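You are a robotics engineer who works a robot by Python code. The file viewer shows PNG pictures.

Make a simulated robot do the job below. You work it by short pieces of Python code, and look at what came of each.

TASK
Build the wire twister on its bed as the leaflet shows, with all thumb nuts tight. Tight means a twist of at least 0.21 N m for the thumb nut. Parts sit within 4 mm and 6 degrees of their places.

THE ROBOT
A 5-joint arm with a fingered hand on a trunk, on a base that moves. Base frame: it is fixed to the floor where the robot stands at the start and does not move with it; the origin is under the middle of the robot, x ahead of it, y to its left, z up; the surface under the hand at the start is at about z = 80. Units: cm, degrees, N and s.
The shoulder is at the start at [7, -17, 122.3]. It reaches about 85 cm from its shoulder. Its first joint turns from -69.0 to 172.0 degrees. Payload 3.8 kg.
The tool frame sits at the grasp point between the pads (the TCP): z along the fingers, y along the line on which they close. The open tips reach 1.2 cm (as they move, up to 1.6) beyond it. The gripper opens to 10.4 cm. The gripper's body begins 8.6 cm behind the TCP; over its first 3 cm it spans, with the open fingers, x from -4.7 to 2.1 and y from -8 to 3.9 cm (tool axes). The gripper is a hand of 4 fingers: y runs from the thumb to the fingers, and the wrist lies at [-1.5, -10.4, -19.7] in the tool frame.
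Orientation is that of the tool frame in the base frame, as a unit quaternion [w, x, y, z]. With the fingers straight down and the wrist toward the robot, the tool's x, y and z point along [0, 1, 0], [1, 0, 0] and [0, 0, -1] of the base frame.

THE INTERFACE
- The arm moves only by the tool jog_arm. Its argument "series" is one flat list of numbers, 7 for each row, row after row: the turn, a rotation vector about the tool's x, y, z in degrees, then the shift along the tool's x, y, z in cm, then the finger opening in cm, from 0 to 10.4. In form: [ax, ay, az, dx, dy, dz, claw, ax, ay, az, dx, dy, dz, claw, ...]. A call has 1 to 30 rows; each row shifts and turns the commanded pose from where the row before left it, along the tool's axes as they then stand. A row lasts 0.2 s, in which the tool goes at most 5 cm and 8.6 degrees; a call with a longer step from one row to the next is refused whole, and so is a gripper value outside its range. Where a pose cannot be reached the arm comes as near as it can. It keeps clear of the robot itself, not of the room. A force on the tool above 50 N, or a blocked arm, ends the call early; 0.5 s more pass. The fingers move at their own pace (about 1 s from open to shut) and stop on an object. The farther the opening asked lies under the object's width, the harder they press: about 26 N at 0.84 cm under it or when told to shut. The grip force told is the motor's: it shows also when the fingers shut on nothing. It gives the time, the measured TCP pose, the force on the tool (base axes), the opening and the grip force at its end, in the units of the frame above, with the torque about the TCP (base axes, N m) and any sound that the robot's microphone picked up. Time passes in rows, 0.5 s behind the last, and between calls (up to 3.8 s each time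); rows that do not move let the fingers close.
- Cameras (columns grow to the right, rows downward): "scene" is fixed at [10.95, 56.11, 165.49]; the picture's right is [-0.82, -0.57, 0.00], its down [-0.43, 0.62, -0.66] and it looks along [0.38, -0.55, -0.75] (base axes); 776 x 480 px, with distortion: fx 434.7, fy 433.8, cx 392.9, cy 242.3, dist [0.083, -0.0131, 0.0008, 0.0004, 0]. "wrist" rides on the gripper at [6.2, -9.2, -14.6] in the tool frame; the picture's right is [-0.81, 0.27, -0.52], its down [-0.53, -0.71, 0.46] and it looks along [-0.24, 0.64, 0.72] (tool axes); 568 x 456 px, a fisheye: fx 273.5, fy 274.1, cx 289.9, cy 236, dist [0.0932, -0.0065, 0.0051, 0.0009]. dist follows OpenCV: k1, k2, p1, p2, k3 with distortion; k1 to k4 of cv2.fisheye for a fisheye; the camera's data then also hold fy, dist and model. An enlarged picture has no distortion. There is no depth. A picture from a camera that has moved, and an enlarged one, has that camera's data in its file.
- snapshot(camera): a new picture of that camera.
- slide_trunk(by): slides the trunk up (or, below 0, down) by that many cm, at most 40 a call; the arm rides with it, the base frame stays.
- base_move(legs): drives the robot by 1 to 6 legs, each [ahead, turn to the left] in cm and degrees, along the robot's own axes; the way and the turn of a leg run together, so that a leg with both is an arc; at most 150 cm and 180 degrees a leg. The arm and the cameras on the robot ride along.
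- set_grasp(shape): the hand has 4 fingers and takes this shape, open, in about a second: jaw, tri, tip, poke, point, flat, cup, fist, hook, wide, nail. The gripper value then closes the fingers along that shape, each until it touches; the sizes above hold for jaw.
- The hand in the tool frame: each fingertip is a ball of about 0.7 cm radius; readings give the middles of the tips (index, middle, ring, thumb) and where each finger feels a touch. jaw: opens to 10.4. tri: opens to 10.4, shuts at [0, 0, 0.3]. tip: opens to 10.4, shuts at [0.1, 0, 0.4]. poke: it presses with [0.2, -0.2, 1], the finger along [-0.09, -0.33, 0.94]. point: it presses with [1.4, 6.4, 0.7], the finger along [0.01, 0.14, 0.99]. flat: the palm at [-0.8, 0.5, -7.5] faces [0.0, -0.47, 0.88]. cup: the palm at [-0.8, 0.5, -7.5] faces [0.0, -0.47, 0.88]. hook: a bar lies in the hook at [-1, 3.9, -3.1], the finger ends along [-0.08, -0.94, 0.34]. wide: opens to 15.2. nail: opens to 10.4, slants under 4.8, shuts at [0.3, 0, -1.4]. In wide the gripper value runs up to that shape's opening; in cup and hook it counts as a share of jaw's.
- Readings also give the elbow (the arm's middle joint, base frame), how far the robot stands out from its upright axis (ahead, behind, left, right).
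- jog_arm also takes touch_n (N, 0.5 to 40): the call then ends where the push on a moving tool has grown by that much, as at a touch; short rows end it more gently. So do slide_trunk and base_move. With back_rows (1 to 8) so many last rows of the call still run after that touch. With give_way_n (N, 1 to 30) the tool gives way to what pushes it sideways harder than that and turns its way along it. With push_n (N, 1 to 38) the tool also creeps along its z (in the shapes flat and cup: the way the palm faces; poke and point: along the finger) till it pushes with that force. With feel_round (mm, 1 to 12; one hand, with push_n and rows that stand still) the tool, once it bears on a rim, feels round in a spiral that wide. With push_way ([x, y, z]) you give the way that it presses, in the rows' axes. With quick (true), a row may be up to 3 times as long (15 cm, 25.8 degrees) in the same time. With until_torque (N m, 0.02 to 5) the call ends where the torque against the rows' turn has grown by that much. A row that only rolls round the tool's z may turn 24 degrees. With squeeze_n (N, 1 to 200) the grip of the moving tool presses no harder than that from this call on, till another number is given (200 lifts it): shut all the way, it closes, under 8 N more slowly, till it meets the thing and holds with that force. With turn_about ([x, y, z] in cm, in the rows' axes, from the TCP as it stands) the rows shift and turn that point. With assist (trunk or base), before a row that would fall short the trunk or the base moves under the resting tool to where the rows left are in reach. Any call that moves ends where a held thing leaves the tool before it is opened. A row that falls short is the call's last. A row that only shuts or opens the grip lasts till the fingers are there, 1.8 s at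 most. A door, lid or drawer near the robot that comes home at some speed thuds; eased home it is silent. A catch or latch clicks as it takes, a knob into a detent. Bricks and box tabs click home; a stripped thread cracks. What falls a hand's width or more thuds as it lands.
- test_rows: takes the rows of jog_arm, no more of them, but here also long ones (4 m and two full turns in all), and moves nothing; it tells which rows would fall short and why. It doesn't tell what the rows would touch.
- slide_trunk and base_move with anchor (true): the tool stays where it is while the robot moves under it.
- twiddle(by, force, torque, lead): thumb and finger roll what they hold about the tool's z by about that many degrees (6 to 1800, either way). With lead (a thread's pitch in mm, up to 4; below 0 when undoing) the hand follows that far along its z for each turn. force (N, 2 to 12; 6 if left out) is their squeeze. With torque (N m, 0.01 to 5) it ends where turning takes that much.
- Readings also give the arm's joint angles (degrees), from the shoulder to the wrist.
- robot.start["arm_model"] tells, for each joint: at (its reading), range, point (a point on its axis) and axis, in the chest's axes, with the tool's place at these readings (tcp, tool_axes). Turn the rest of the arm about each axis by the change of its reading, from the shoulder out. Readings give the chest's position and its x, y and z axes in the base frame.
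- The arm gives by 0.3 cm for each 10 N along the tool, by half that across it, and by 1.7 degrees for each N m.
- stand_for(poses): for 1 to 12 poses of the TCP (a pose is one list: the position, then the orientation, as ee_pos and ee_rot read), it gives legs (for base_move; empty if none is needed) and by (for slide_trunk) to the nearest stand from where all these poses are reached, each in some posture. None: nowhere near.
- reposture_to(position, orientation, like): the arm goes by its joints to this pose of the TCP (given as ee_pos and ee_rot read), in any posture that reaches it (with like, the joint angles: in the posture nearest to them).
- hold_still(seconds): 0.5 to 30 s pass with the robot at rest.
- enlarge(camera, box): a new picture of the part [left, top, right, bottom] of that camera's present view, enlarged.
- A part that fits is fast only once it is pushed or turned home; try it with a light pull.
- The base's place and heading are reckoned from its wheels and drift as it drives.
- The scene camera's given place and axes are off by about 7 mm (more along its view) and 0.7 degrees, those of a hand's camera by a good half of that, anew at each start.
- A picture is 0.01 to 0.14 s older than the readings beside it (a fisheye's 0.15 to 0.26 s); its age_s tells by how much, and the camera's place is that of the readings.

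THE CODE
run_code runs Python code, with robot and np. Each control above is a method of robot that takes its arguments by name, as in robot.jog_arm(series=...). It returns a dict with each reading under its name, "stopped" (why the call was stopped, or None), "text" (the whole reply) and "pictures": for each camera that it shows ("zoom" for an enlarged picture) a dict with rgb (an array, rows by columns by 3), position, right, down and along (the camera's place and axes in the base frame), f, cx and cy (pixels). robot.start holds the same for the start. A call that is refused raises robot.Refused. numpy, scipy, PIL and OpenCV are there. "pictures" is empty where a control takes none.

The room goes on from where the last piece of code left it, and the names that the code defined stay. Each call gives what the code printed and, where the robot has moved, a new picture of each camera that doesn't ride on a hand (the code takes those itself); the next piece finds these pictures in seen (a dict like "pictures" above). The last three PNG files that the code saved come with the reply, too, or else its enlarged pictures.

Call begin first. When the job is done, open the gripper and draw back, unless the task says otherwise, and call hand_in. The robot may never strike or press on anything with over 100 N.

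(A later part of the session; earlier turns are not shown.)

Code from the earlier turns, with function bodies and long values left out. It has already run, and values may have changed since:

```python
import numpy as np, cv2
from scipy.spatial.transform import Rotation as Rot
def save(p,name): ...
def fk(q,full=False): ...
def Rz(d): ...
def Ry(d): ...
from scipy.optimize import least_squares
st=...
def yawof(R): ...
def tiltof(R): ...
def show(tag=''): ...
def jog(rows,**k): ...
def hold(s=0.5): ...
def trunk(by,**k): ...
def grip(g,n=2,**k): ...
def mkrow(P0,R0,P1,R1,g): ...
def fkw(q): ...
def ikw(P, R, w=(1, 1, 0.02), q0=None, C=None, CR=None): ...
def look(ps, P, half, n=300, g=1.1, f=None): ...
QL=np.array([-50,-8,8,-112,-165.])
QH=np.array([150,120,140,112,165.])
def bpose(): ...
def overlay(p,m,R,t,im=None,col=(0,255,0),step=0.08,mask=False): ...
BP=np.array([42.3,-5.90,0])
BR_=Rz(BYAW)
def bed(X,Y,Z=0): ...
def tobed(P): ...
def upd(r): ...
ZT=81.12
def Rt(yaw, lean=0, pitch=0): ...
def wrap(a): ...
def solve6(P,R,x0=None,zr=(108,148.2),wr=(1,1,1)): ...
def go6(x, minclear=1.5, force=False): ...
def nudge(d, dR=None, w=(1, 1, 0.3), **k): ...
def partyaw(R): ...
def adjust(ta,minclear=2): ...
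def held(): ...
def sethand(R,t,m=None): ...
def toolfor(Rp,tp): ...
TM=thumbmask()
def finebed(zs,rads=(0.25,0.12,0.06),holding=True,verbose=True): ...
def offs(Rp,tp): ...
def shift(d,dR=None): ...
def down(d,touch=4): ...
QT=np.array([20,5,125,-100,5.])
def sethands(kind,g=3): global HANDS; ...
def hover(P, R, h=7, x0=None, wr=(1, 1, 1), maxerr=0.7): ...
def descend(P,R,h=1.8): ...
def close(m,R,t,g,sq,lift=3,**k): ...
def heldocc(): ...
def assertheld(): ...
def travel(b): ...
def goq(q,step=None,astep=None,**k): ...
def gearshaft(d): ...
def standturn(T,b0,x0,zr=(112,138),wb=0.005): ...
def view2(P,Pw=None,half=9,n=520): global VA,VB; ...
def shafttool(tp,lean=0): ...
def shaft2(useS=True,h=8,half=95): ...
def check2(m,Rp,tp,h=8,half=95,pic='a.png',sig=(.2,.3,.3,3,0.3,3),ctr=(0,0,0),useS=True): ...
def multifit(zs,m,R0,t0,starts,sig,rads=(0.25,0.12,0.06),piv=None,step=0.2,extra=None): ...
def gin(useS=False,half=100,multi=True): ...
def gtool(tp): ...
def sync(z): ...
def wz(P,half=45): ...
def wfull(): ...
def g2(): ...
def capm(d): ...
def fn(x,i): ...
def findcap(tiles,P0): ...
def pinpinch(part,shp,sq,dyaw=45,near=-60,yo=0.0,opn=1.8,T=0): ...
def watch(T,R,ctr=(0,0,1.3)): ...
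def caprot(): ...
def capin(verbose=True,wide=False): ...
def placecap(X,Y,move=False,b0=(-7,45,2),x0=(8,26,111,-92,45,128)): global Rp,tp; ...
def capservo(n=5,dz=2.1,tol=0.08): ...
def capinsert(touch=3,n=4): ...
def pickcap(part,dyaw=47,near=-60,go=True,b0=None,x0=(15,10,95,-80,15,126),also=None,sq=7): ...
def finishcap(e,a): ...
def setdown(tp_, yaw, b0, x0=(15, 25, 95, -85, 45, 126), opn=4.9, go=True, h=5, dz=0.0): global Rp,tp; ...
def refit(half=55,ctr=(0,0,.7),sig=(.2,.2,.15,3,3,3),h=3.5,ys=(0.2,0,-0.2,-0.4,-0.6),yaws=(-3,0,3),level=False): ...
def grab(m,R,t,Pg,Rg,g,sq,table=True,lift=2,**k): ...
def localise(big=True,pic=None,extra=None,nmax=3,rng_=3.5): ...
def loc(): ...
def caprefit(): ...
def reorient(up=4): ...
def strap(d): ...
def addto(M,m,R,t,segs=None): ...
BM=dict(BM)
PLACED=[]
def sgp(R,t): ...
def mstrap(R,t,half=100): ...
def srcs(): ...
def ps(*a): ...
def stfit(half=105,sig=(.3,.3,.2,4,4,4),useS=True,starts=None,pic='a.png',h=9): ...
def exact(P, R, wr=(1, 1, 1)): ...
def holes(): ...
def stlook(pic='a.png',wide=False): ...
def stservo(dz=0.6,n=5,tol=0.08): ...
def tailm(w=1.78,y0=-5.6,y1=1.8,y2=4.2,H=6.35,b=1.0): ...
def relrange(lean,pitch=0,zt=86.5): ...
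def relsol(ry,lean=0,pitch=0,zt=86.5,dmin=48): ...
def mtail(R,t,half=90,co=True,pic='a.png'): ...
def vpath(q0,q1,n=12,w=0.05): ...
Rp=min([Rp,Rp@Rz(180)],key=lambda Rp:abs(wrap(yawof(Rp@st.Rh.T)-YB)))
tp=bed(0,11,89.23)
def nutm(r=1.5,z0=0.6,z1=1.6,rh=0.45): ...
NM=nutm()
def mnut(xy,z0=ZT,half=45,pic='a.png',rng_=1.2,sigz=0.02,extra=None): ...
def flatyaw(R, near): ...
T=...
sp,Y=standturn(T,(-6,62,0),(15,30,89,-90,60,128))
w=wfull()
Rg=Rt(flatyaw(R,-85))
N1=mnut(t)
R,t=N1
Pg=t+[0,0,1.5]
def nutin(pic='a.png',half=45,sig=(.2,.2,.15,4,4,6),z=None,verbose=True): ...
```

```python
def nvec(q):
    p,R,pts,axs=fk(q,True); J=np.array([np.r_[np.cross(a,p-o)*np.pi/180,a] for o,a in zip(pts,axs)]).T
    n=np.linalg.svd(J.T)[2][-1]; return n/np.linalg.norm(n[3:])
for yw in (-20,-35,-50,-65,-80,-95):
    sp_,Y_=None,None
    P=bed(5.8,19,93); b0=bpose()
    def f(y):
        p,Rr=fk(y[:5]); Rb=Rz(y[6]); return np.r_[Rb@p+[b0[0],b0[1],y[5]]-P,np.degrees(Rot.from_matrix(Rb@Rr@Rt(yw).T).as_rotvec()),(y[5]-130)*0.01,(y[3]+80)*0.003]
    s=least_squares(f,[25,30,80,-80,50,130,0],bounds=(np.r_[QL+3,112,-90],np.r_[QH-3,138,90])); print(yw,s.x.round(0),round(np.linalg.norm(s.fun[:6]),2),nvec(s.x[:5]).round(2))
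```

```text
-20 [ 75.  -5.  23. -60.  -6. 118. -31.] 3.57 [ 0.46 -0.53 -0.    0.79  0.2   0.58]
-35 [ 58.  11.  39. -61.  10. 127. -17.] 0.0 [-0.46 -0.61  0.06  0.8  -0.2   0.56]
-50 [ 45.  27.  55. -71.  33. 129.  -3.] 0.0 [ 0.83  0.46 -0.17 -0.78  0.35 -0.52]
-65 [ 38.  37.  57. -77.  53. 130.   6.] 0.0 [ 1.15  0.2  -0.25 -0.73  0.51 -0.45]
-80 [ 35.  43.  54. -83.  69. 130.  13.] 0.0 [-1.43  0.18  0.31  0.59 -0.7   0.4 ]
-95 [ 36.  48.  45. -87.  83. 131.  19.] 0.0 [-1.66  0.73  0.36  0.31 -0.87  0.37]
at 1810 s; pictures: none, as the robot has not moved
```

```python
open('lib40.py','w').write('''
def headfor(P,R,x0=(25,30,80,-80,50,130),zr=(112,138)):
    b0=bpose()
    def f(y):
        p,Rr=fk(y[:5]); Rb=Rz(y[6]); return np.r_[Rb@p+[b0[0],b0[1],y[5]]-P,np.degrees(Rot.from_matrix(Rb@Rr@R.T).as_rotvec()),(y[5]-130)*0.01,(y[3]+80)*0.003]
    s=least_squares(f,np.r_[x0,b0[2]],bounds=(np.r_[QL+[3,3,12,5,5],zr[0],-120],np.r_[QH-3,zr[1],120])); return s.x,np.linalg.norm(s.fun[:6])
def turnto(P,R,h=8,x0=(25,30,80,-80,50,130)):
    # by turning the base on its spot; ends h above the pose
    y,e=headfor(P,R,x0); print('heading',y.round(0),'err %.2f'%e); assert e<0.5
    t=wrap(y[6]-bpose()[2])
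    if abs(t)>1.5:
        need=101-st.P[2]
        if need>0: trunk(min(need,148.2-st.C[2]))
        zc=min(148.2,y[5]+max(101-P[2],h))
        if st.P[2]<97: go6(np.r_[QT,135])
        adjust([t,0]); assertheld()
    return hover(P,R,h=h,x0=y[:6])
def nuttarget(S,yaw):
    # pose of the nut (boss on S) for a tool of this yaw
    Rp=Rt(yaw)@st.Rh; return Rz(partyaw(Rp)-90),np.array(S,float)
def nutlook(pic='a.png',half=75):
    z=wz(held()[1]+[0,0,0],half); z=finebed([z],verbose=False)[0]; q=st.fitq
    nutin(pic=None,z=z,sig=(.1,.1,.08,3,3,4),verbose=False); e,a=offs(Rp,tp)
    print('off',e.round(2),'ang',a.round(1),'bed %d %.2f'%(q[0],q[3]),'part %.2f'%st.fitq[3],'F',st.F.round(1))
    c=look(z,held()[1],5,640,g=1.4); im=overlay(c,BM,BR_,BP); st.im=overlay(c,NM,*held(),im=im,col=(255,0,0)); st.z=z
    if pic: save(st.im,pic)
    return e,a
def nutservo(dz=0.7,n=5,tol=0.07):
    for i in range(n):
        e,a=nutlook()
        if (np.hypot(*e[:2])<tol and abs(e[2]-dz)<0.3) or i==n-1: break
        shift(BR_@(np.array([0,0,dz])-e)*np.array([0.85,0.85,1]),Rp@held()[0].T); hold()
    return e,a
''')
exec(open('lib40.py').read())
trunk(5)
Rp,tp=nuttarget(bed(5.8,19,92.25),-50); P,R=toolfor(Rp,tp); print(P,yawof(R),tiltof(R))
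x=turnto(P,R,h=7); hold(); assertheld(); localise(big=True,extra=heldocc(),rng_=2.0); nutin(); Rp,tp=nuttarget(tp,-50); P,R=toolfor(Rp,tp)
hover(P,R,h=2.5,x0=x); hold(); show(); e,a=nutservo()
```

```text
[46.753 13.321 93.655] -49.93928888130366 3.1416477493444064
heading [ 49.  23.  51. -69.  31. 129.  -7.] err 0.00
coarse (0.68, 0.5, array([-0.95, -0.2 ])) loc q 1828 0.39 base [-15.405  64.619  -7.492] Dz 0.08
nut in hand [ 0.03 -0.17  0.42] axis in tool [ 1.7 -0.2] q 116 0.71 tips [[0.0, 1.77, 0.41], [-0.07, -1.98, 0.3]]
 P [46.544 13.141 96.329] yaw -49.9 tilt 1.9 q [ 51.1  24.1  61.3 -81.1  28.6] zc 124.2 F [ 0.2 -0.1  0. ] gap 2.29 gf 6.9 touch: [[0.07, 1.22, 0.38], -, -, [-0.2, -1.49, 0.31]]
off [-0.22 -0.03  2.62] ang [-0.5 -0.4  1.4] bed 448 0.59 part 0.81 F [ 0.2 -0.1  0. ]
off [-0.05 -0.02  0.62] ang [0.7 1.6 1.5] bed 358 0.48 part 0.77 F [-0.3 -0.4  0.1]
at 1828 s; pictures: scene, a.png
```

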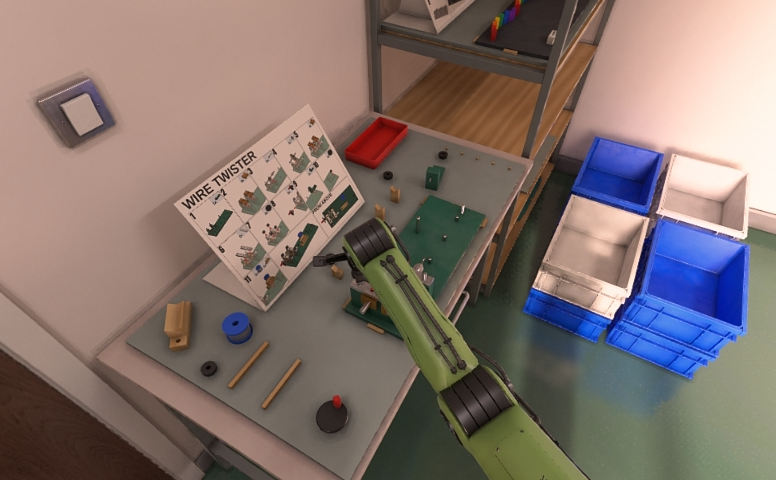

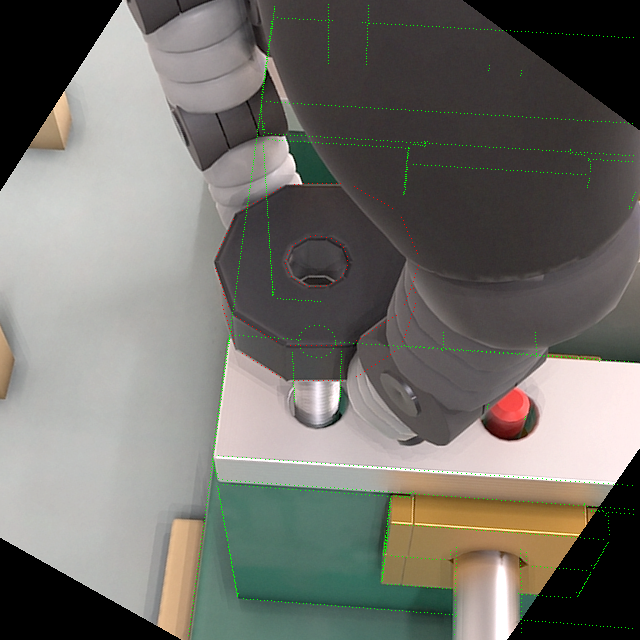

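```python
down(1.6,touch=2); hold(); show(); e,a=nutlook()
```

```text
down: off [-0.18 -0.06 -0.89] F [ 0.3 -1.   0.2] T [-0.03  0.02  0.  ] 
 P [46.635 13.218 92.769] yaw -49.7 tilt 2.0 q [ 51.9  24.   60.2 -81.   28.4] zc 120.7 F [-0.1 -0.  -0.2] gap 2.23 gf 7.0 touch: [[0.03, 1.43, 0.43], -, -, [-0.1, -1.46, 0.27]]
off [-0.05 -0.01 -0.95] ang [-0.1  1.7  0.6] bed 292 0.50 part 0.68 F [-0.1 -0.  -0.2]
at 1830 s; pictures: scene, a.png
```

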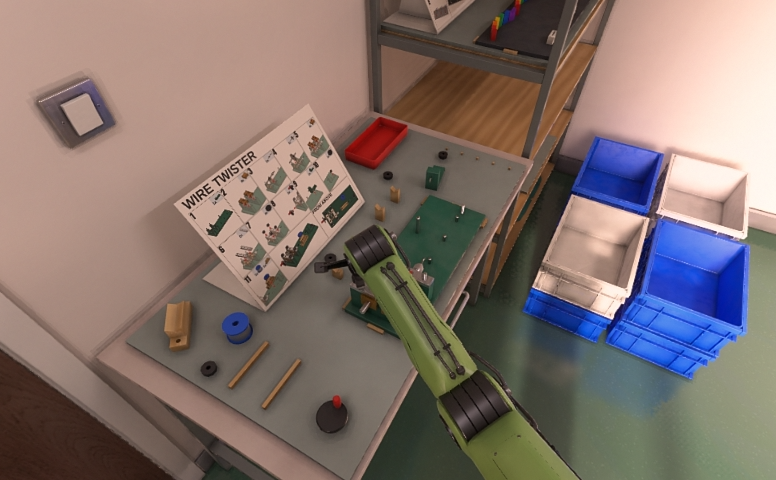

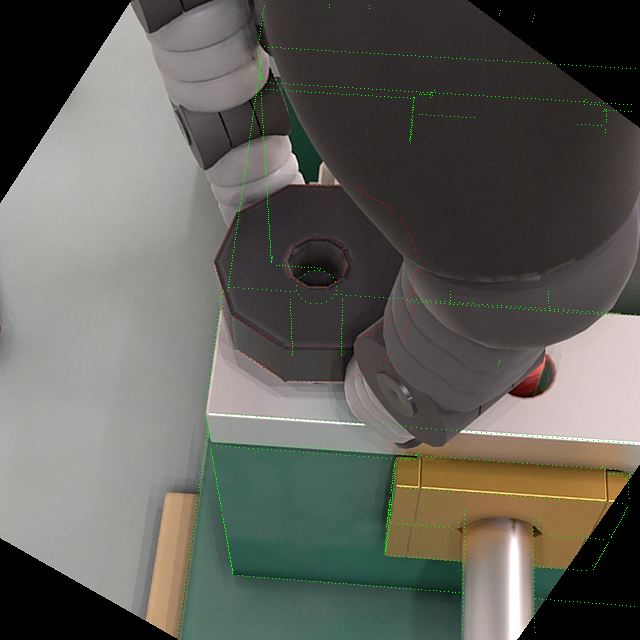

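```python
down(1.1,touch=2); hold(); show(); e,a=nutlook()
```

```text
down: off [-0.03  0.06 -1.6 ] F [-0.6 -0.1  0. ] T [0.02 0.   0.02] stop
 P [46.721 13.387 92.124] yaw -49.8 tilt 2.0 q [ 52.4  24.   60.1 -81.4  28.2] zc 119.7 F [-0.3 -0.2  0.8] gap 2.24 gf 7.0 touch: [[0.06, 1.42, 0.41], -, -, [-0.06, -1.37, 0.34]]
off [-0.03 -0.11 -1.51] ang [-1.   2.7 -0. ] bed 264 0.55 part 0.68 F [-0.3 -0.2  0.8]
at 1832 s; pictures: scene, a.png
```

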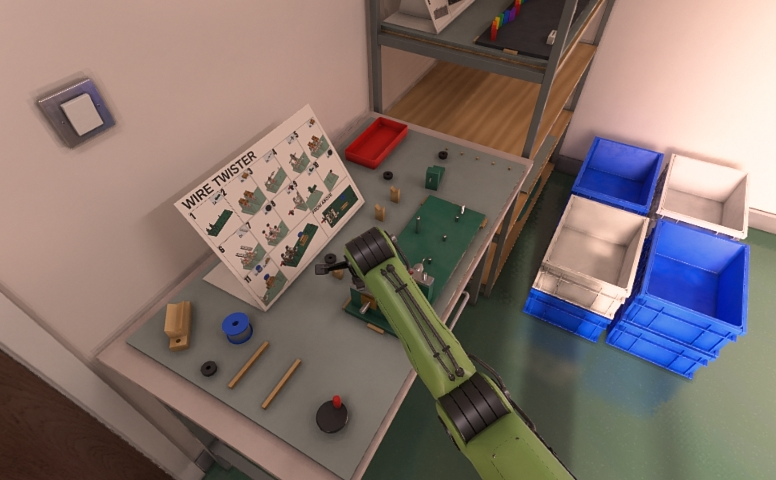

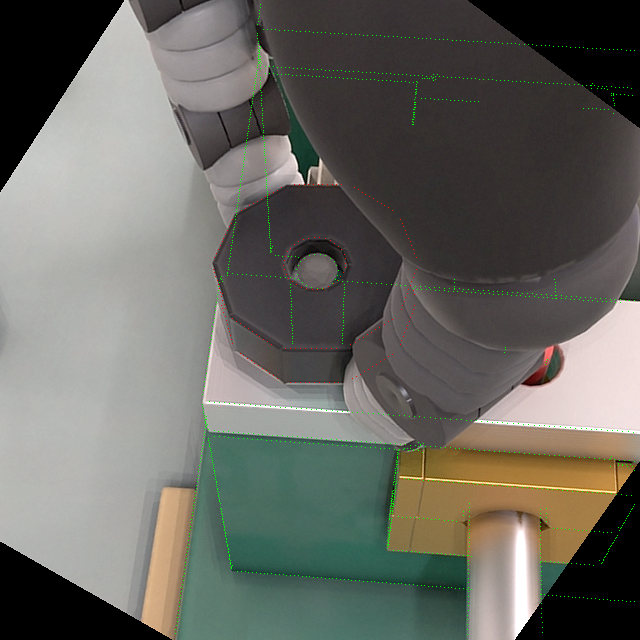

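```python
r=upd(robot.twiddle(by=360,lead=1.25,force=6,torque=0.15)); show(); print(r['text'])
def nutseat(S,half=70,pic='a.png',z0=None):
    # the nut on its stud, hand open: height of its boss and its turn
    t0=np.array(S,float); z=wz(t0+[0,0,0.5],half); m=st.m; st.m=None
    PLACED.append((NM,np.eye(3),t0)); z=finebed([z],holding=False,verbose=False)[0]; q=st.fitq; PLACED.pop(); st.m=m
    R,t=multifit([dict(z,hm=TM)],NM,np.eye(3),t0,[np.r_[0,0,dz,0,0,b] for dz in (-0.3,0,0.3) for b in (-12,0,12)],(.03,.03,.4,.5,.5,15),rads=(0.15,0.1,0.06),piv=t0,step=0.1)
    print('nut at',tobed(t).round(2),'yaw %.1f'%((partyaw(R)+18)%36-18),'bed %.2f part %d %.2f'%(q[3],st.fitq[0],st.fitq[3]))
    c=look(z,t+[0,0,1],4,560,g=1.5); st.im=overlay(c,NM,R,t,col=(255,0,0)); st.z=z
    if pic: save(st.im,pic)
    return R,t
st.m=None; hold(); nutseat(bed(5.8,19,90.6))
```

```text
P [46.76  13.439 92.099] yaw -49.8 tilt 2.2 q [ 52.3  24.   60.1 -81.3  28.2] zc 119.7 F [-0.1  0.6  0.9] gap 2.88 gf 0.1 fingers rolled: 360.0 | strokes: 10
time_s: 1852.4
ee_pos: [57.58, 16.47, 92.01]
ee_rot: [-0.014, 0.921, 0.388, 0.013]
wrist_force: [-0.1, 0.6, 0.9]
torque: [0.0, 0.03, -0.06]
finger_gap: 2.88
grip_force: 0.1
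shape: tip
fingertips: [[0.62, 2.22, 0.44], [-0.79, -0.32, -5.03], [-2.52, -0.63, -6.0], [-0.7, -2.32, 0.29]]
joint angles: [52.3, 24.0, 0.0, 60.1, 0.0, -81.3, 28.2]
elbow: [22.8, 29.82, 103.04]
trunk travel left (down, up): [-65.0, 29.0]
robot x, y, heading: [-9.67, 61.14, -1.8]
stands out: [73.1, 27.2, 30.9, 48.8]
chest position: [-9.59, 61.4, 119.57]
chest axes: [[0.9995, -0.0305, 0.0], [0.0305, 0.9995, 0.0002], [0.0, -0.0002, 1.0]]
fingers rolled: 360.0
strokes: 10
nut at [ 5.82 19.   90.64] yaw -5.9 bed 0.56 part 121 0.59
at 1853 s; pictures: scene, a.png
```

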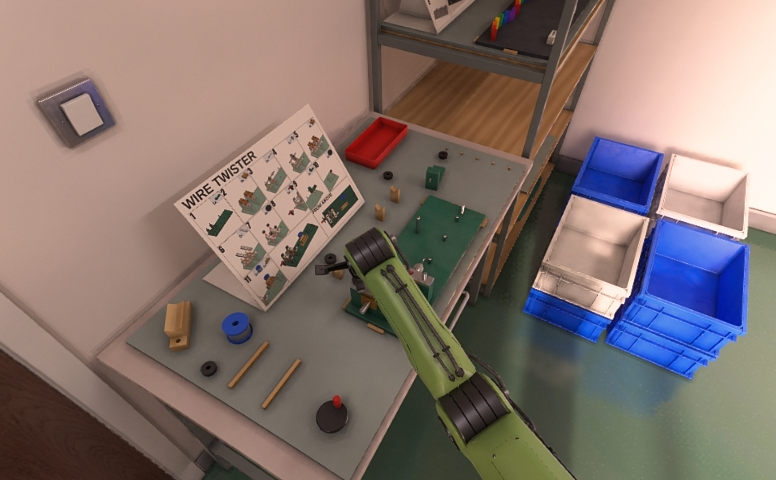

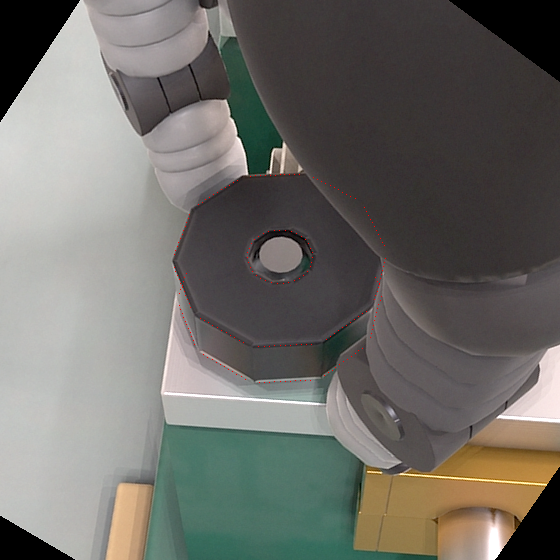

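```python
r=upd(robot.twiddle(by=1080,lead=1.25,force=6,torque=0.15)); show(); hold(); nutseat(bed(5.8,19,90.3))
```

```text
P [46.781 13.316 91.84 ] yaw -49.6 tilt 2.1 q [ 52.   24.   59.9 -80.9  28.3] zc 119.7 F [ 0.4 -0.7  0. ] gap 2.36 gf 9.2 touch: [[0.03, 1.4, 0.35], -, -, [0.11, -1.42, 0.26]] | fingers rolled: 769.0 | strokes: 20 | stopped: the wrist has no room to roll
nut at [ 5.79 18.99 90.27] yaw -17.1 bed 0.54 part 117 0.59
at 1901 s; pictures: scene, a.png
```

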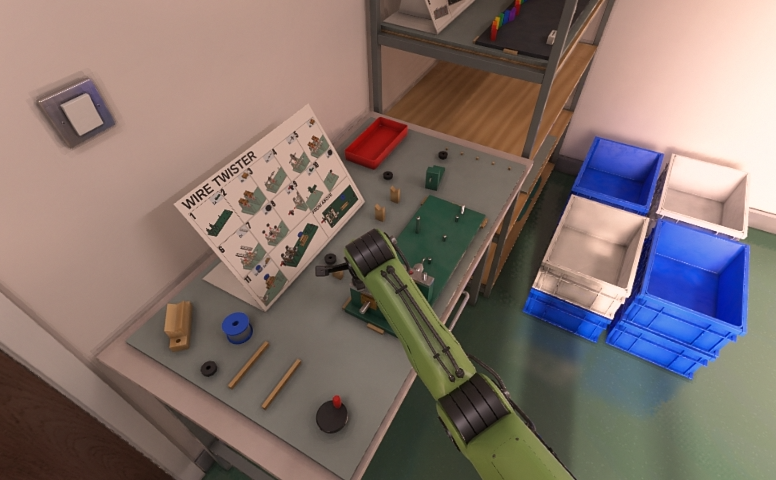

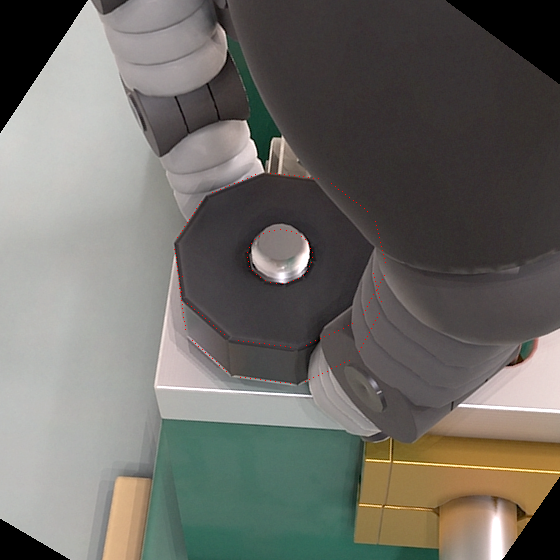

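```python
open('lib41.py','w').write('''
PC=np.array([0,-0.1,0.38])
def twistq(q0,psi,PC_=None):
    # joints for a turn by psi (deg, world z) about the pinch, leaning about the pinch line as needed
    c=PC if PC_ is None else PC_
    p0,R0=fk(q0); c0=p0+R0@c
    def f(x):
        p,R=fk(x[:5]); return np.r_[(p+R@c-c0)*5,np.degrees(Rot.from_matrix(R@(Rz(psi)@R0@Ry(x[5])).T).as_rotvec())]
    s=least_squares(f,np.r_[np.clip(q0,QL+.1,QH-.1),0],bounds=(np.r_[QL,-40],np.r_[QH,40])); return s.x[:5],s.x[5],np.linalg.norm(s.fun)
def tq(n=3,S=None):
    T=[];F=[]
    for i in range(n): hold(0.5); T.append(st.T); F.append(st.F)
    T=np.mean(T,0); F=np.mean(F,0); Tn=T
    if S is not None: Tn=T+np.cross(st.DR.T@(st.P-S),F)*0.01
    return Tn[2],T,F
''')
exec(open('lib41.py').read())
for psi in (-30,-20,-10,10,20): print(psi,twistq(st.q,psi))
S=bed(5.8,19,91.3)
print(tq(4,S)); grip(0,2,squeeze_n=14); show(); print(tq(4,S))
q0=st.q.copy()
for psi in (-3,-6,-9):
    q,l,e=twistq(q0,psi); goq(q); Tz,T,F=tq(3,S); print(psi,'Tz %.3f'%Tz,T,F,st.tips[[0,3]].tolist(),st.r['grip_force'])
    if abs(Tz)>0.27: break
nutseat(bed(5.8,19,90.25))
```

```text
-30 (array([ 39.379,  26.596,  76.119, -77.536,  72.807]), np.float64(27.296761278356094), np.float64(6.941199945336162e-12))
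-20 (array([ 46.134,  25.373,  68.134, -81.278,  55.152]), np.float64(14.968239571478197), np.float64(1.6806593644991765e-13))
-10 (array([ 49.836,  24.628,  63.043, -81.572,  41.062]), np.float64(6.807483492329658), np.float64(1.0919077495875927e-13))
10 (array([ 52.919,  23.416,  58.585, -79.903,  16.265]), np.float64(-6.363829142420614), np.float64(1.7252559708162658e-13))
20 (array([ 52.604,  22.873,  59.178, -78.758,   4.702]), np.float64(-12.79222869521958), np.float64(1.989441641794415e-14))
(np.float64(0.0036286840733393), array([ 0.005, -0.005,  0.003]), array([ 0.63 , -0.245, -0.18 ]))
 P [46.73  13.261 91.838] yaw -49.6 tilt 2.0 q [ 52.   24.   60.  -80.9  28.3] zc 119.7 F [0.8 0.2 0.2] gap 2.29 gf 13.8 touch: [[0.09, 1.42, 0.46], -, -, [0.01, -1.39, 0.39]]
(np.float64(0.02388052697624635), array([-0.01 , -0.013,  0.022]), array([ 0.893, -0.453, -0.098]))
-3 Tz 0.081 [-0.017  0.     0.08 ] [0.027 0.987 0.107] [[0.04, 1.8, 0.38], [0.03, -2.0, 0.26]] 14.0
-6 Tz 0.136 [-0.017 -0.027  0.137] [ 1.75  -1.383  0.403] [[0.04, 1.8, 0.38], [-0.17, -1.93, 0.33]] 14.0
-9 Tz 0.157 [-0.03  -0.047  0.153] [ 2.26  -1.79   0.313] [[0.04, 1.8, 0.38], [-0.13, -1.88, 0.33]] 13.8
nut at [ 5.79 18.99 90.3 ] yaw 11.9 bed 0.39 part 111 0.52
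at 1912 s; pictures: scene, a.png
```

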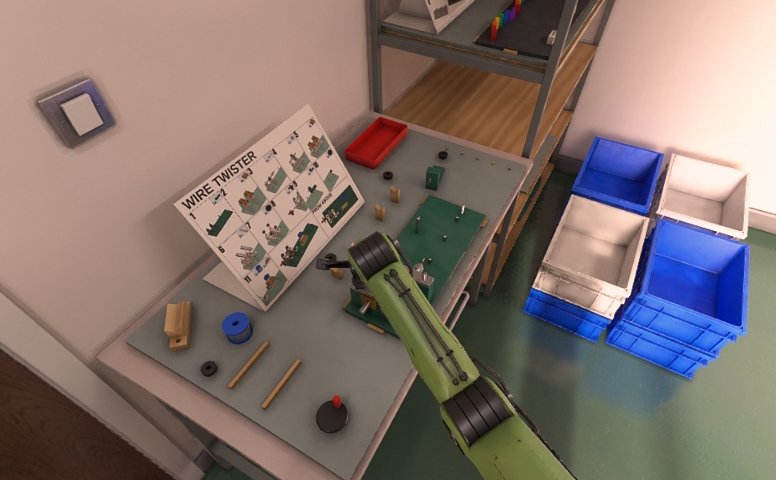

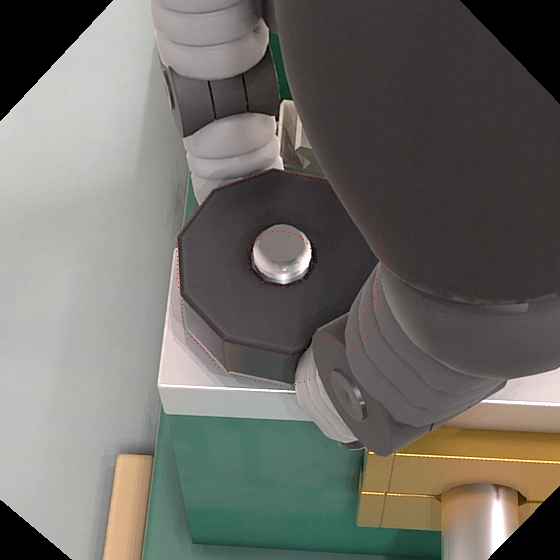

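```python
for psi in (-12,-15,-18):
    q,l,e=twistq(q0,psi); goq(q); Tz,T,F=tq(3,S); print(psi,'Tz %.3f'%Tz,T,F,st.tips[[0,3]].tolist(),st.r['grip_force'],[l for l in st.r['text'].split('\n') if 'sound' in l or 'touch' in l])
    if abs(Tz)>0.27: break
nutseat(bed(5.8,19,90.25))
```

```text
-12 Tz 0.159 [-0.017 -0.007  0.157] [ 1.257 -0.153  0.723] [[0.04, 1.8, 0.38], [0.05, -2.03, 0.27]] 13.8 ['touch: [[-0.05, 1.32, 0.39], -, -, [0.12, -1.48, 0.25]]']
-15 Tz 0.171 [-0.013 -0.033  0.167] [ 2.393 -0.437  2.307] [[0.04, 1.8, 0.38], [-0.08, -1.92, 0.31]] 14.2 ['touch: [[-0.06, 1.4, 0.35], -, -, [0.06, -1.6, 0.28]]']
-18 Tz 0.154 [-0.02 -0.01  0.15] [ 2.313 -0.94   2.583] [[0.04, 1.8, 0.38], [-0.01, -2.07, 0.29]] 14.4 ['touch: [[0.11, 1.44, 0.38], -, -, [0.07, -1.5, 0.23]]']
nut at [ 5.8  18.99 90.2 ] yaw 7.3 bed 0.55 part 120 0.61
at 1918 s; pictures: scene, a.png
```

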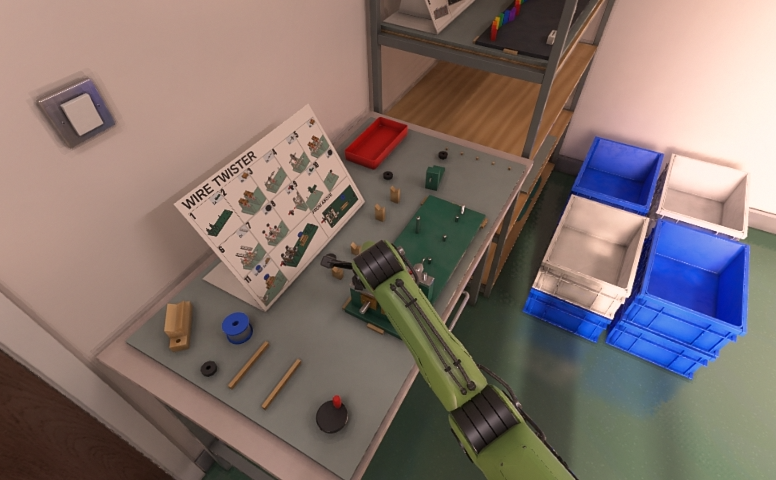

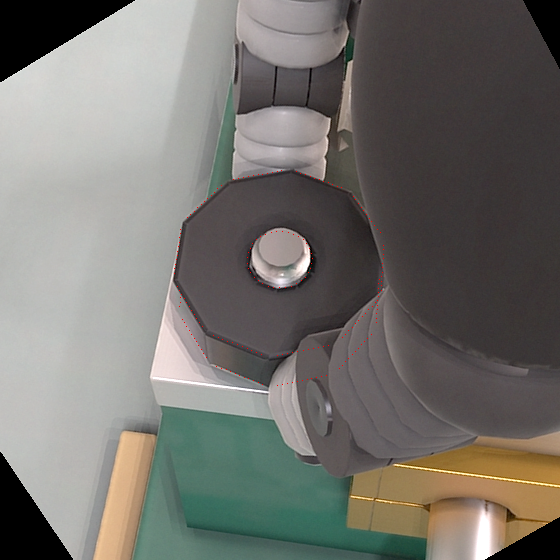

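```python
q,l,e=twistq(q0,-14); goq(q); grip(3.8,3); 
q,l,e=twistq(q0,8); goq(q); show()
Rn,tn=nutseat(bed(5.8,19,90.25),pic=None)
grip(0,1,squeeze_n=22); grip(0,3); show(); print(tq(3,S))
for psi in (5,2,-1,-4,-7,-10):
    q,l,e=twistq(q0,psi); goq(q); Tz,T,F=tq(2,S); print(psi,'Tz %.3f'%Tz,T,F,st.tips[[0,3]].tolist(),st.r['grip_force'],[l for l in st.r['text'].split('\n') if 'sound' in l or 'touch' in l])
    if abs(Tz)>0.27: break
nutseat(bed(5.8,19,90.25))
```

```text
P [46.661 13.464 91.897] yaw -42.2 tilt 3.1 q [ 52.8  23.5  59.1 -80.4  18.9] zc 119.7 F [-0.3 -0.4  0.5] gap 3.74 gf 0.1 
nut at [ 5.78 18.99 90.33] yaw 8.2 bed 0.47 part 112 0.48
 P [46.581 13.531 91.865] yaw -42.7 tilt 3.0 q [ 52.8  23.5  58.9 -80.2  19.1] zc 119.7 F [-0.2 -1.   0.8] gap 1.85 gf 22.3 touch: [[0.16, 1.38, 0.38], -, -, [-0.03, -1.41, 0.31]]
(np.float64(-0.08586804321691265), array([-0.047, -0.02 , -0.087]), array([-0.33 , -1.247,  0.783]))
5 Tz 0.024 [-0.03  -0.045  0.025] [0.95  0.3   2.335] [[0.02, 1.8, 0.38], [0.09, -1.77, 0.31]] 21.9 ['touch: [[0.0, 1.44, 0.39], -, -, [0.03, -1.37, 0.31]]']
2 Tz 0.086 [ 0.005 -0.03   0.085] [0.49  2.73  2.405] [[0.06, 1.68, 0.45], [0.06, -1.96, 0.34]] 22.3 ['touch: [[0.02, 1.36, 0.39], -, -, [-0.12, -1.36, 0.32]]']
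-1 Tz 0.149 [-0.015 -0.05   0.15 ] [4.185 2.665 2.595] [[0.06, 1.68, 0.45], [-0.08, -1.85, 0.33]] 21.5 ['touch: [[-0.05, 1.35, 0.42], -, -, [-0.07, -1.37, 0.35]]']
-4 Tz 0.176 [-0.04  -0.04   0.175] [4.165 2.515 3.93 ] [[0.06, 1.68, 0.45], [0.07, -1.94, 0.24]] 22.2 ['touch: [[0.02, 1.36, 0.42], -, -, [0.07, -1.38, 0.29]]']
-7 Tz 0.201 [-0.05  -0.065  0.2  ] [3.66 1.9  3.82] [[0.06, 1.68, 0.45], [0.07, -1.94, 0.24]] 21.4 ['touch: [[0.04, 1.3, 0.43], -, -, [0.19, -1.39, 0.33]]']
-10 Tz 0.210 [-0.06 -0.04  0.21] [4.36 2.42 4.02] [[0.06, 1.68, 0.45], [0.0, -1.9, 0.35]] 21.9 ['touch: [[0.01, 1.42, 0.39], -, -, [0.03, -1.35, 0.31]]']
nut at [ 5.78 18.99 90.31] yaw 0.1 bed 0.45 part 107 0.52
at 1936 s; pictures: scene, a.png
```

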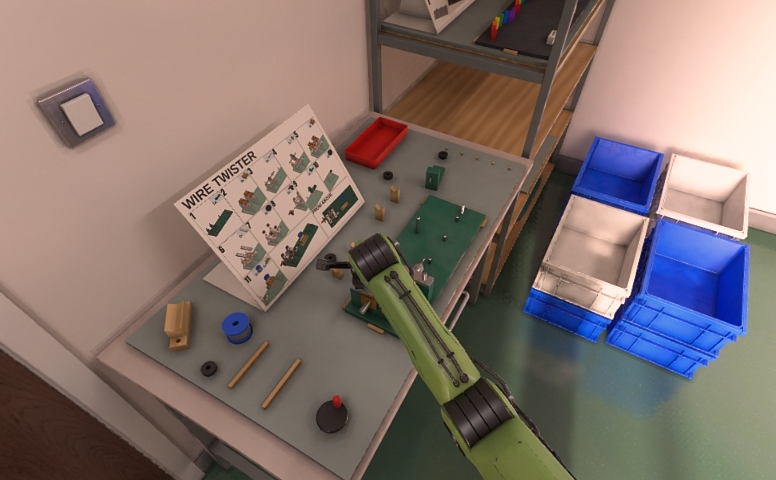

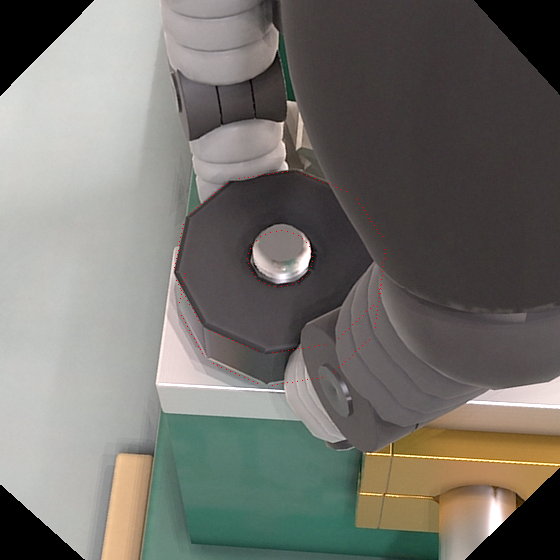

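```python
for psi in (-13,-16,-19):
    q,l,e=twistq(q0,psi); goq(q); Tz,T,F=tq(2,S); print(psi,'Tz %.3f'%Tz,T,F,st.tips[[0,3]].tolist(),st.r['grip_force'],[l for l in st.r['text'].split('\n') if 'sound' in l or 'touch' in l])
    if abs(Tz)>0.29: break
nutseat(bed(5.8,19,90.25))
```

```text
-13 Tz 0.208 [-0.055 -0.04   0.2  ] [5.01 2.29 3.36] [[0.06, 1.68, 0.45], [-0.07, -1.88, 0.33]] 21.8 ['touch: [[-0.03, 1.39, 0.42], -, -, [0.01, -1.42, 0.25]]']
-16 Tz 0.212 [-0.05  -0.055  0.205] [4.215 2.325 3.78 ] [[0.06, 1.68, 0.45], [0.15, -1.94, 0.28]] 21.8 ['touch: [[0.01, 1.34, 0.52], -, -, [0.22, -1.35, 0.37]]']
-19 Tz 0.231 [-0.065 -0.04   0.225] [3.69  0.925 3.97 ] [[0.06, 1.68, 0.45], [-0.02, -1.89, 0.21]] 21.7 ['touch: [[0.0, 1.4, 0.39], -, -, [-0.02, -1.44, 0.25]]']
nut at [ 5.78 18.99 90.29] yaw -7.5 bed 0.41 part 109 0.46
at 1941 s; pictures: scene, a.png
```

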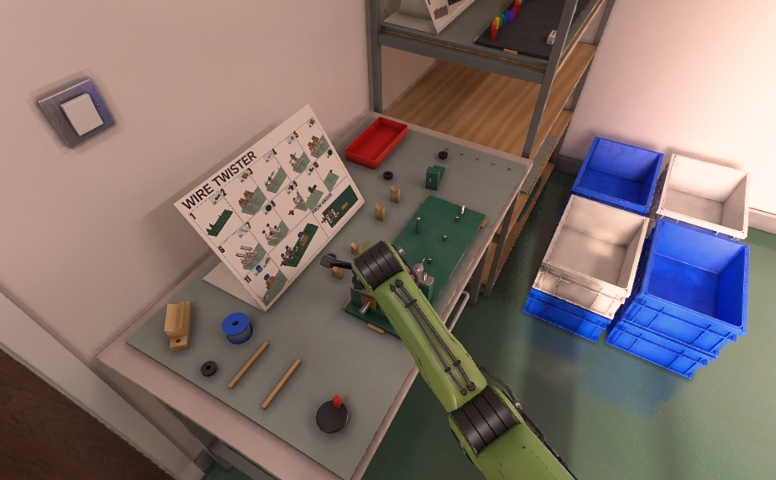

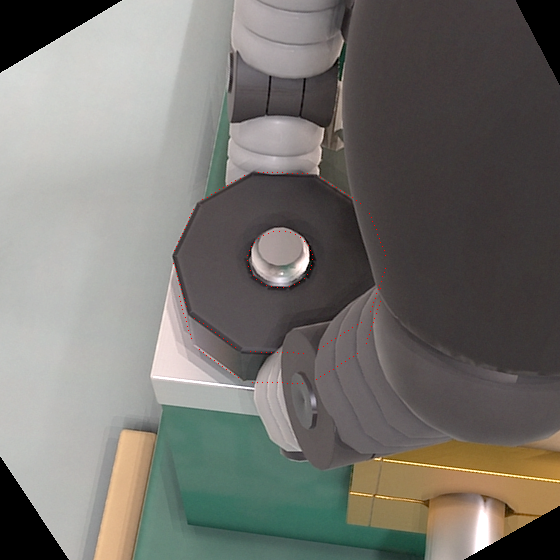

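```python
open('lib42.py','w').write('''
def sounds(): return [l for l in st.r['text'].split('\\n') if 'sound' in l or 'heard' in l or 'crack' in l]
def stroke(q0,S,target=0.285,a0=8,a1=-19,sq=22,fast=0):
    if st.r['grip_force']>2: grip(3.8,3)
    goq(twistq(q0,a0)[0]); Rn,tn=nutseat(S-[0,0,1.05],pic=None); y0=partyaw(Rn)
    grip(0,1,squeeze_n=sq); grip(0,3); log=[]; psi=a0; done=False
    while psi>a1:
        psi=max(psi-(7 if not log or log[-1]<target-0.07 else 3),a1); q,l,e=twistq(q0,psi); r=goq(q); snd=sounds()
        Tz,T,F=tq(2,S); log.append(round(Tz,3))
        if snd or r['stopped'] or np.linalg.norm(F)>15: print('!!',snd,r['stopped'],F); break
        if Tz>target:
            Tz,T,F=tq(3,S); log.append(round(Tz,3))
            if Tz>target-0.01: done=True; break
    print('stroke to',psi,'torques',[float(v) for v in log],'F',F.round(1),'gf',st.r['grip_force'])
    goq(twistq(q0,psi+4)[0]); grip(3.8,3); Rn,tn=nutseat(S-[0,0,1.05]); print('nut turned (mod 36) %.1f of %.1f'%((y0-partyaw(Rn)+6)%36-6,a0-psi))
    return done
''')
exec(open('lib42.py').read())
goq(twistq(q0,-15)[0]); stroke(q0,S)
```

```text
nut at [ 5.8  19.   90.38] yaw -8.1 bed 0.42 part 121 0.59
stroke to -19 torques [0.147, 0.234, 0.21, 0.281, 0.316, 0.307] F [-12.7  -4.6  -4.7] gf 22.3
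nut at [ 5.79 19.01 90.04] yaw 17.9 bed 0.48 part 129 0.62
nut turned (mod 36) 10.0 of 27.0
at 1961 s; pictures: scene, a.png
```

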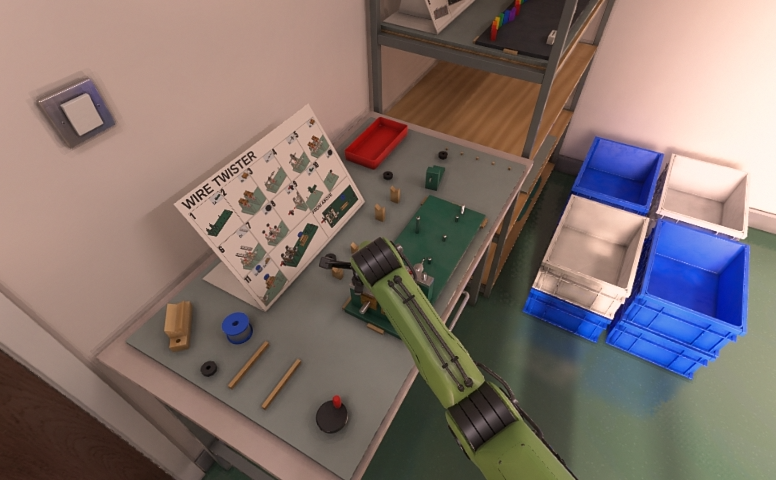

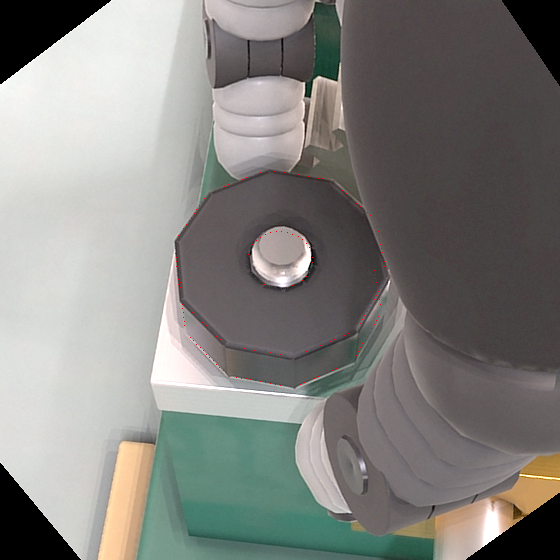

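```python
open('lib42.py','a').write('''
def centre(S,R):
    # joints that put the pinch on S with about this orientation (trunk as it is)
    p0,R0=fkw(st.q); P=S-R@PC; q,e=ikw(p0+(P-st.P),(R@st.R.T)@R0,w=(1,1,0.1)); return q
def stroke(q0,S,target=0.285,a0=8,a1=-19,sq=26,step=3,verbose=True):
    if st.r['grip_force']>2: grip(3.8,3)
    q=twistq(q0,a0)[0]; goq(q); Rn,tn=nutseat(S-[0,0,1.05],pic=None); y0=partyaw(Rn)
    d=S-(st.P+st.R@PC)
    if np.linalg.norm(d)>0.1: nudge(d)
    qs=st.q.copy(); grip(0,1,squeeze_n=sq); grip(0,3); hold(0.5); log=[]; psi=0; done=False; F=st.F; pp,Rp_=fk(qs)
    while psi>a1-a0:
        psi=max(psi-(2*step if not log or log[-1]<target-0.12 else step),a1-a0); p,R=fk(twistq(qs,psi)[0]); row=mkrow(pp,Rp_,p,R,0.0); pp,Rp_=p,R
        row[3:6]+=st.R.T@st.DR@np.clip(F*0.018,-0.15,0.15)
        r=jog([row*0.5,row*0.5]); snd=sounds(); Tz,T,F=tq(2,S); log.append(round(float(Tz),3))
        if verbose: print('  ',psi,'Tz %.3f'%Tz,'F',F.round(1),'gap',st.gap,'gf',st.r['grip_force'],st.tips[[0,3]].tolist())
        if snd or r['stopped'] or np.linalg.norm(F)>15: print('!!',snd,r['stopped'],F); break
        if Tz>target and np.hypot(*F[:2])<6:
            Tz,T,F=tq(3,S); log.append(round(float(Tz),3))
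            if Tz>target-0.01: done=True; break
    print('stroke by',psi,'torques',log,'F',F.round(1),'gf',st.r['grip_force'])
    p,R=fk(twistq(qs,psi+4)[0]); jog([mkrow(pp,Rp_,p,R,0.0)]); grip(3.8,3); Rn,tn=nutseat(S-[0,0,1.05]); print('nut turned (mod 36) %.1f of %.1f'%((y0-partyaw(Rn)+6)%36-6,-psi))
    return done
''')
exec(open('lib42.py').read())
stroke(q0,S)
```

```text
nut at [ 5.83 19.01 90.3 ] yaw -16.5 bed 0.36 part 106 0.59
   -6 Tz 0.103 F [1.4 1.4 0. ] gap 2.26 gf 17.1 [[0.25, 1.81, 0.41], [0.01, -1.82, 0.26]]
   -12 Tz 0.218 F [ 1.8 -0.2  0.1] gap 2.28 gf 25.9 [[0.15, 1.77, 0.36], [-0.13, -1.81, 0.27]]
   -15 Tz 0.161 F [-3.1 -0.6 -0.1] gap 2.29 gf 26.2 [[0.26, 1.85, 0.38], [0.25, -1.83, 0.2]]
   -21 Tz 0.303 F [-0.7 -1.9  0.1] gap 2.19 gf 25.9 [[-0.07, 1.78, 0.41], [0.12, -1.94, 0.17]]
stroke by -21 torques [0.103, 0.218, 0.161, 0.303, 0.317] F [-0.7 -2.  -0.2] gf 26.2
nut at [ 5.81 19.01 90.34] yaw 3.3 bed 0.36 part 116 0.50
nut turned (mod 36) 16.2 of 21.0
at 1977 s; pictures: scene, a.png
```

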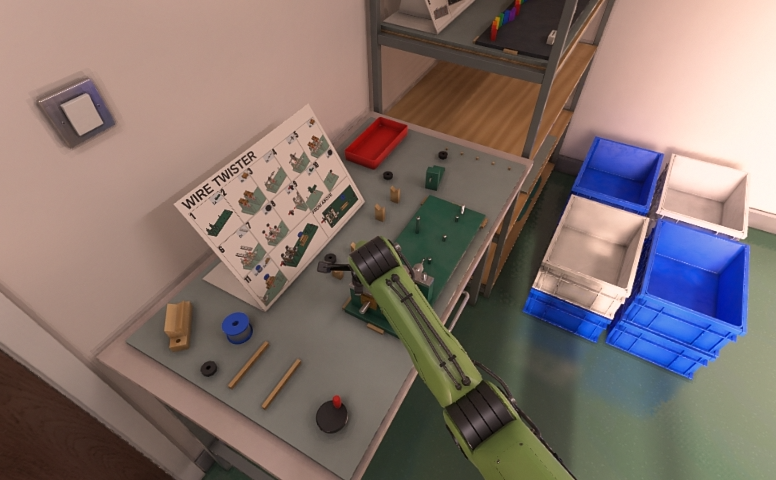

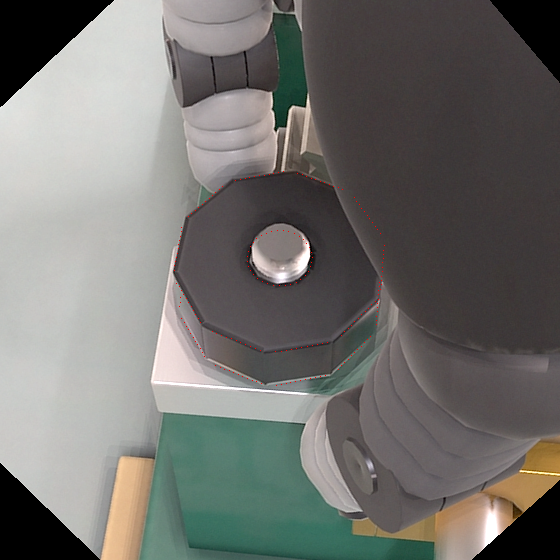

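```python
open('lib43.py','w').write('''
def picknut(xy,near,x0=(25,30,80,-80,50,128),turn=True):
    grip(4.4,2,squeeze_n=7); sethands('tip',4.4)
    Pg=np.r_[xy,ZT+1.5]; Rg=Rt(near)
    x=turnto(Pg,Rg,h=7,x0=x0) if turn else hover(Pg,Rg,h=7,x0=x0)
    hold(); R,t=mnut(xy,rng_=1.8,half=55); Rg=Rt(flatyaw(R,near)); Pg=t+[0,0,1.5]
    x=hover(Pg,Rg,h=6,x0=x); hold(); R,t=mnut(t); assert st.fitq[3]>0.35; Pg=t+[0,0,1.5]
    descend(Pg,Rg); close(NM,R,t,0.0,7,lift=1.5); hold(1); nutin(pic='b.png'); assertheld()
def overstud(X,Y,ztop,yaw,x0=(45,27,55,-71,33,129),turn=True):
    global Rp,tp
    Rp,tp=nuttarget(bed(X,Y,ztop),yaw); P,R=toolfor(Rp,tp)
    x=turnto(P,R,h=7,x0=x0) if turn else hover(P,R,h=7,x0=x0)
    hold(); assertheld(); localise(big=True,extra=heldocc(),rng_=2.0); nutin(); Rp,tp=nuttarget(tp,yaw); P,R=toolfor(Rp,tp)
    hover(P,R,h=2.5,x0=x); hold(); show(); return nutservo()
def slideon(e):
    e=down(e[2]+0.9,touch=2)
    if not st.r['stopped']: e=down(1.0,touch=2)
    hold(); e,a=nutlook(); return e,a
''')
exec(open('lib43.py').read())
trunk(8); PLACED.append((NM,np.eye(3),bed(5.8,19,90.25)))
picknut((62.9,42.3),-30,x0=(39,30,50,-64,40,125))
```

```text
heading [ 40.  30.  44. -58.  40. 126.  24.] err 0.00
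nut (0.94, -15.0, array([0.76, 0.28])) [63.619 42.612 81.118] yaw -14.9 q 152 0.55
nut (0.87, -15.0, array([-0.16, -0.08])) [63.445 42.573 81.118] yaw -14.9 q 105 0.60
grasp err [-0.013  0.103 -0.064] [-0.103 -0.049 -0.253]
closed P [63.435 42.695 82.534] yaw -33.2 tilt 0.1 q [ 41.6  32.3  51.8 -68.6  41.5] zc 120.9 F [-0.2 -0.2 -0.1] gap 2.39 gf 7.3 touch: [[0.09, 1.37, 0.4], -, -, [0.05, -1.34, 0.33]]
F [-0.27  0.6   0.23] tips [[-0.07, 1.85, 0.42], [-0.79, -0.21, -5.74], [-2.48, -0.46, -6.41], [0.11, -1.95, 0.35]]
nut in hand [ 0.05 -0.2   0.39] axis in tool [-0.3  2. ] q 116 0.78 tips [[-0.07, 1.85, 0.42], [0.11, -1.95, 0.35]]
at 1997 s; pictures: scene, a.png, b.png
```

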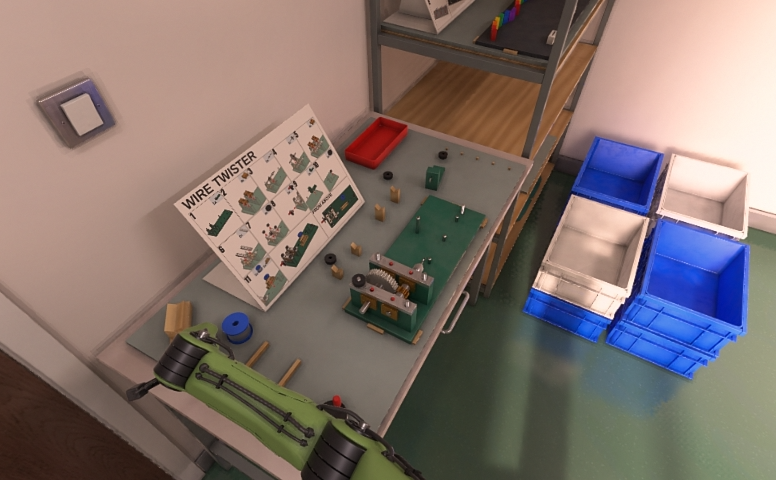

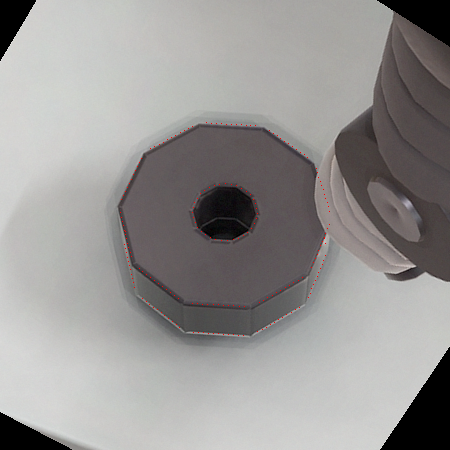

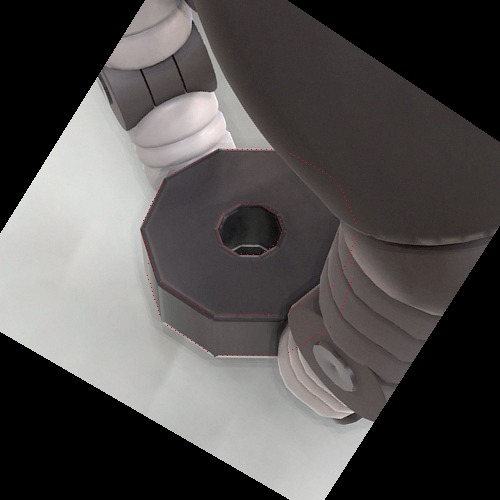

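```python
trunk(10); e,a=overstud(-5.8,19,92.25,-55,x0=(30,25,80,-85,40,129))
```

```text
heading [ 29.  25.  84. -82.  36. 130. -13.] err 0.00
coarse (0.63, -1.0, array([-0.05,  0.25])) loc q 1971 0.35 base [-16.039  64.161 -12.608] Dz -0.04
nut in hand [ 0.05 -0.11  0.44] axis in tool [1.9 0.8] q 118 0.76 tips [[-0.07, 1.85, 0.42], [0.03, -1.87, 0.31]]
 P [34.974 12.305 96.393] yaw -54.9 tilt 2.2 q [ 27.3  23.4  79.4 -76.1  37.9] zc 136.2 F [-0.1 -0.2 -0.4] gap 2.44 gf 6.3 touch: [[0.07, 1.46, 0.43], -, -, [-0.18, -1.37, 0.34]]
off [-0.05 -0.06  2.73] ang [-0.1 -0.6 -0.4] bed 639 0.40 part 0.75 F [-0.1 -0.2 -0.4]
off [-0.06 -0.11  0.61] ang [-0.3  0.7 -1.3] bed 555 0.41 part 0.66 F [ 0.1 -0.1 -0.5]
off [ 0.1  -0.02  0.52] ang [-0.3  0.2 -1.5] bed 555 0.38 part 0.65 F [ 0.  -0.1  0.2]
off [-0.05  0.03  0.79] ang [-0.3  0.2 -1.7] bed 558 0.40 part 0.66 F [ 0.2 -0.2 -0.4]
at 2014 s; pictures: scene, a.png
```

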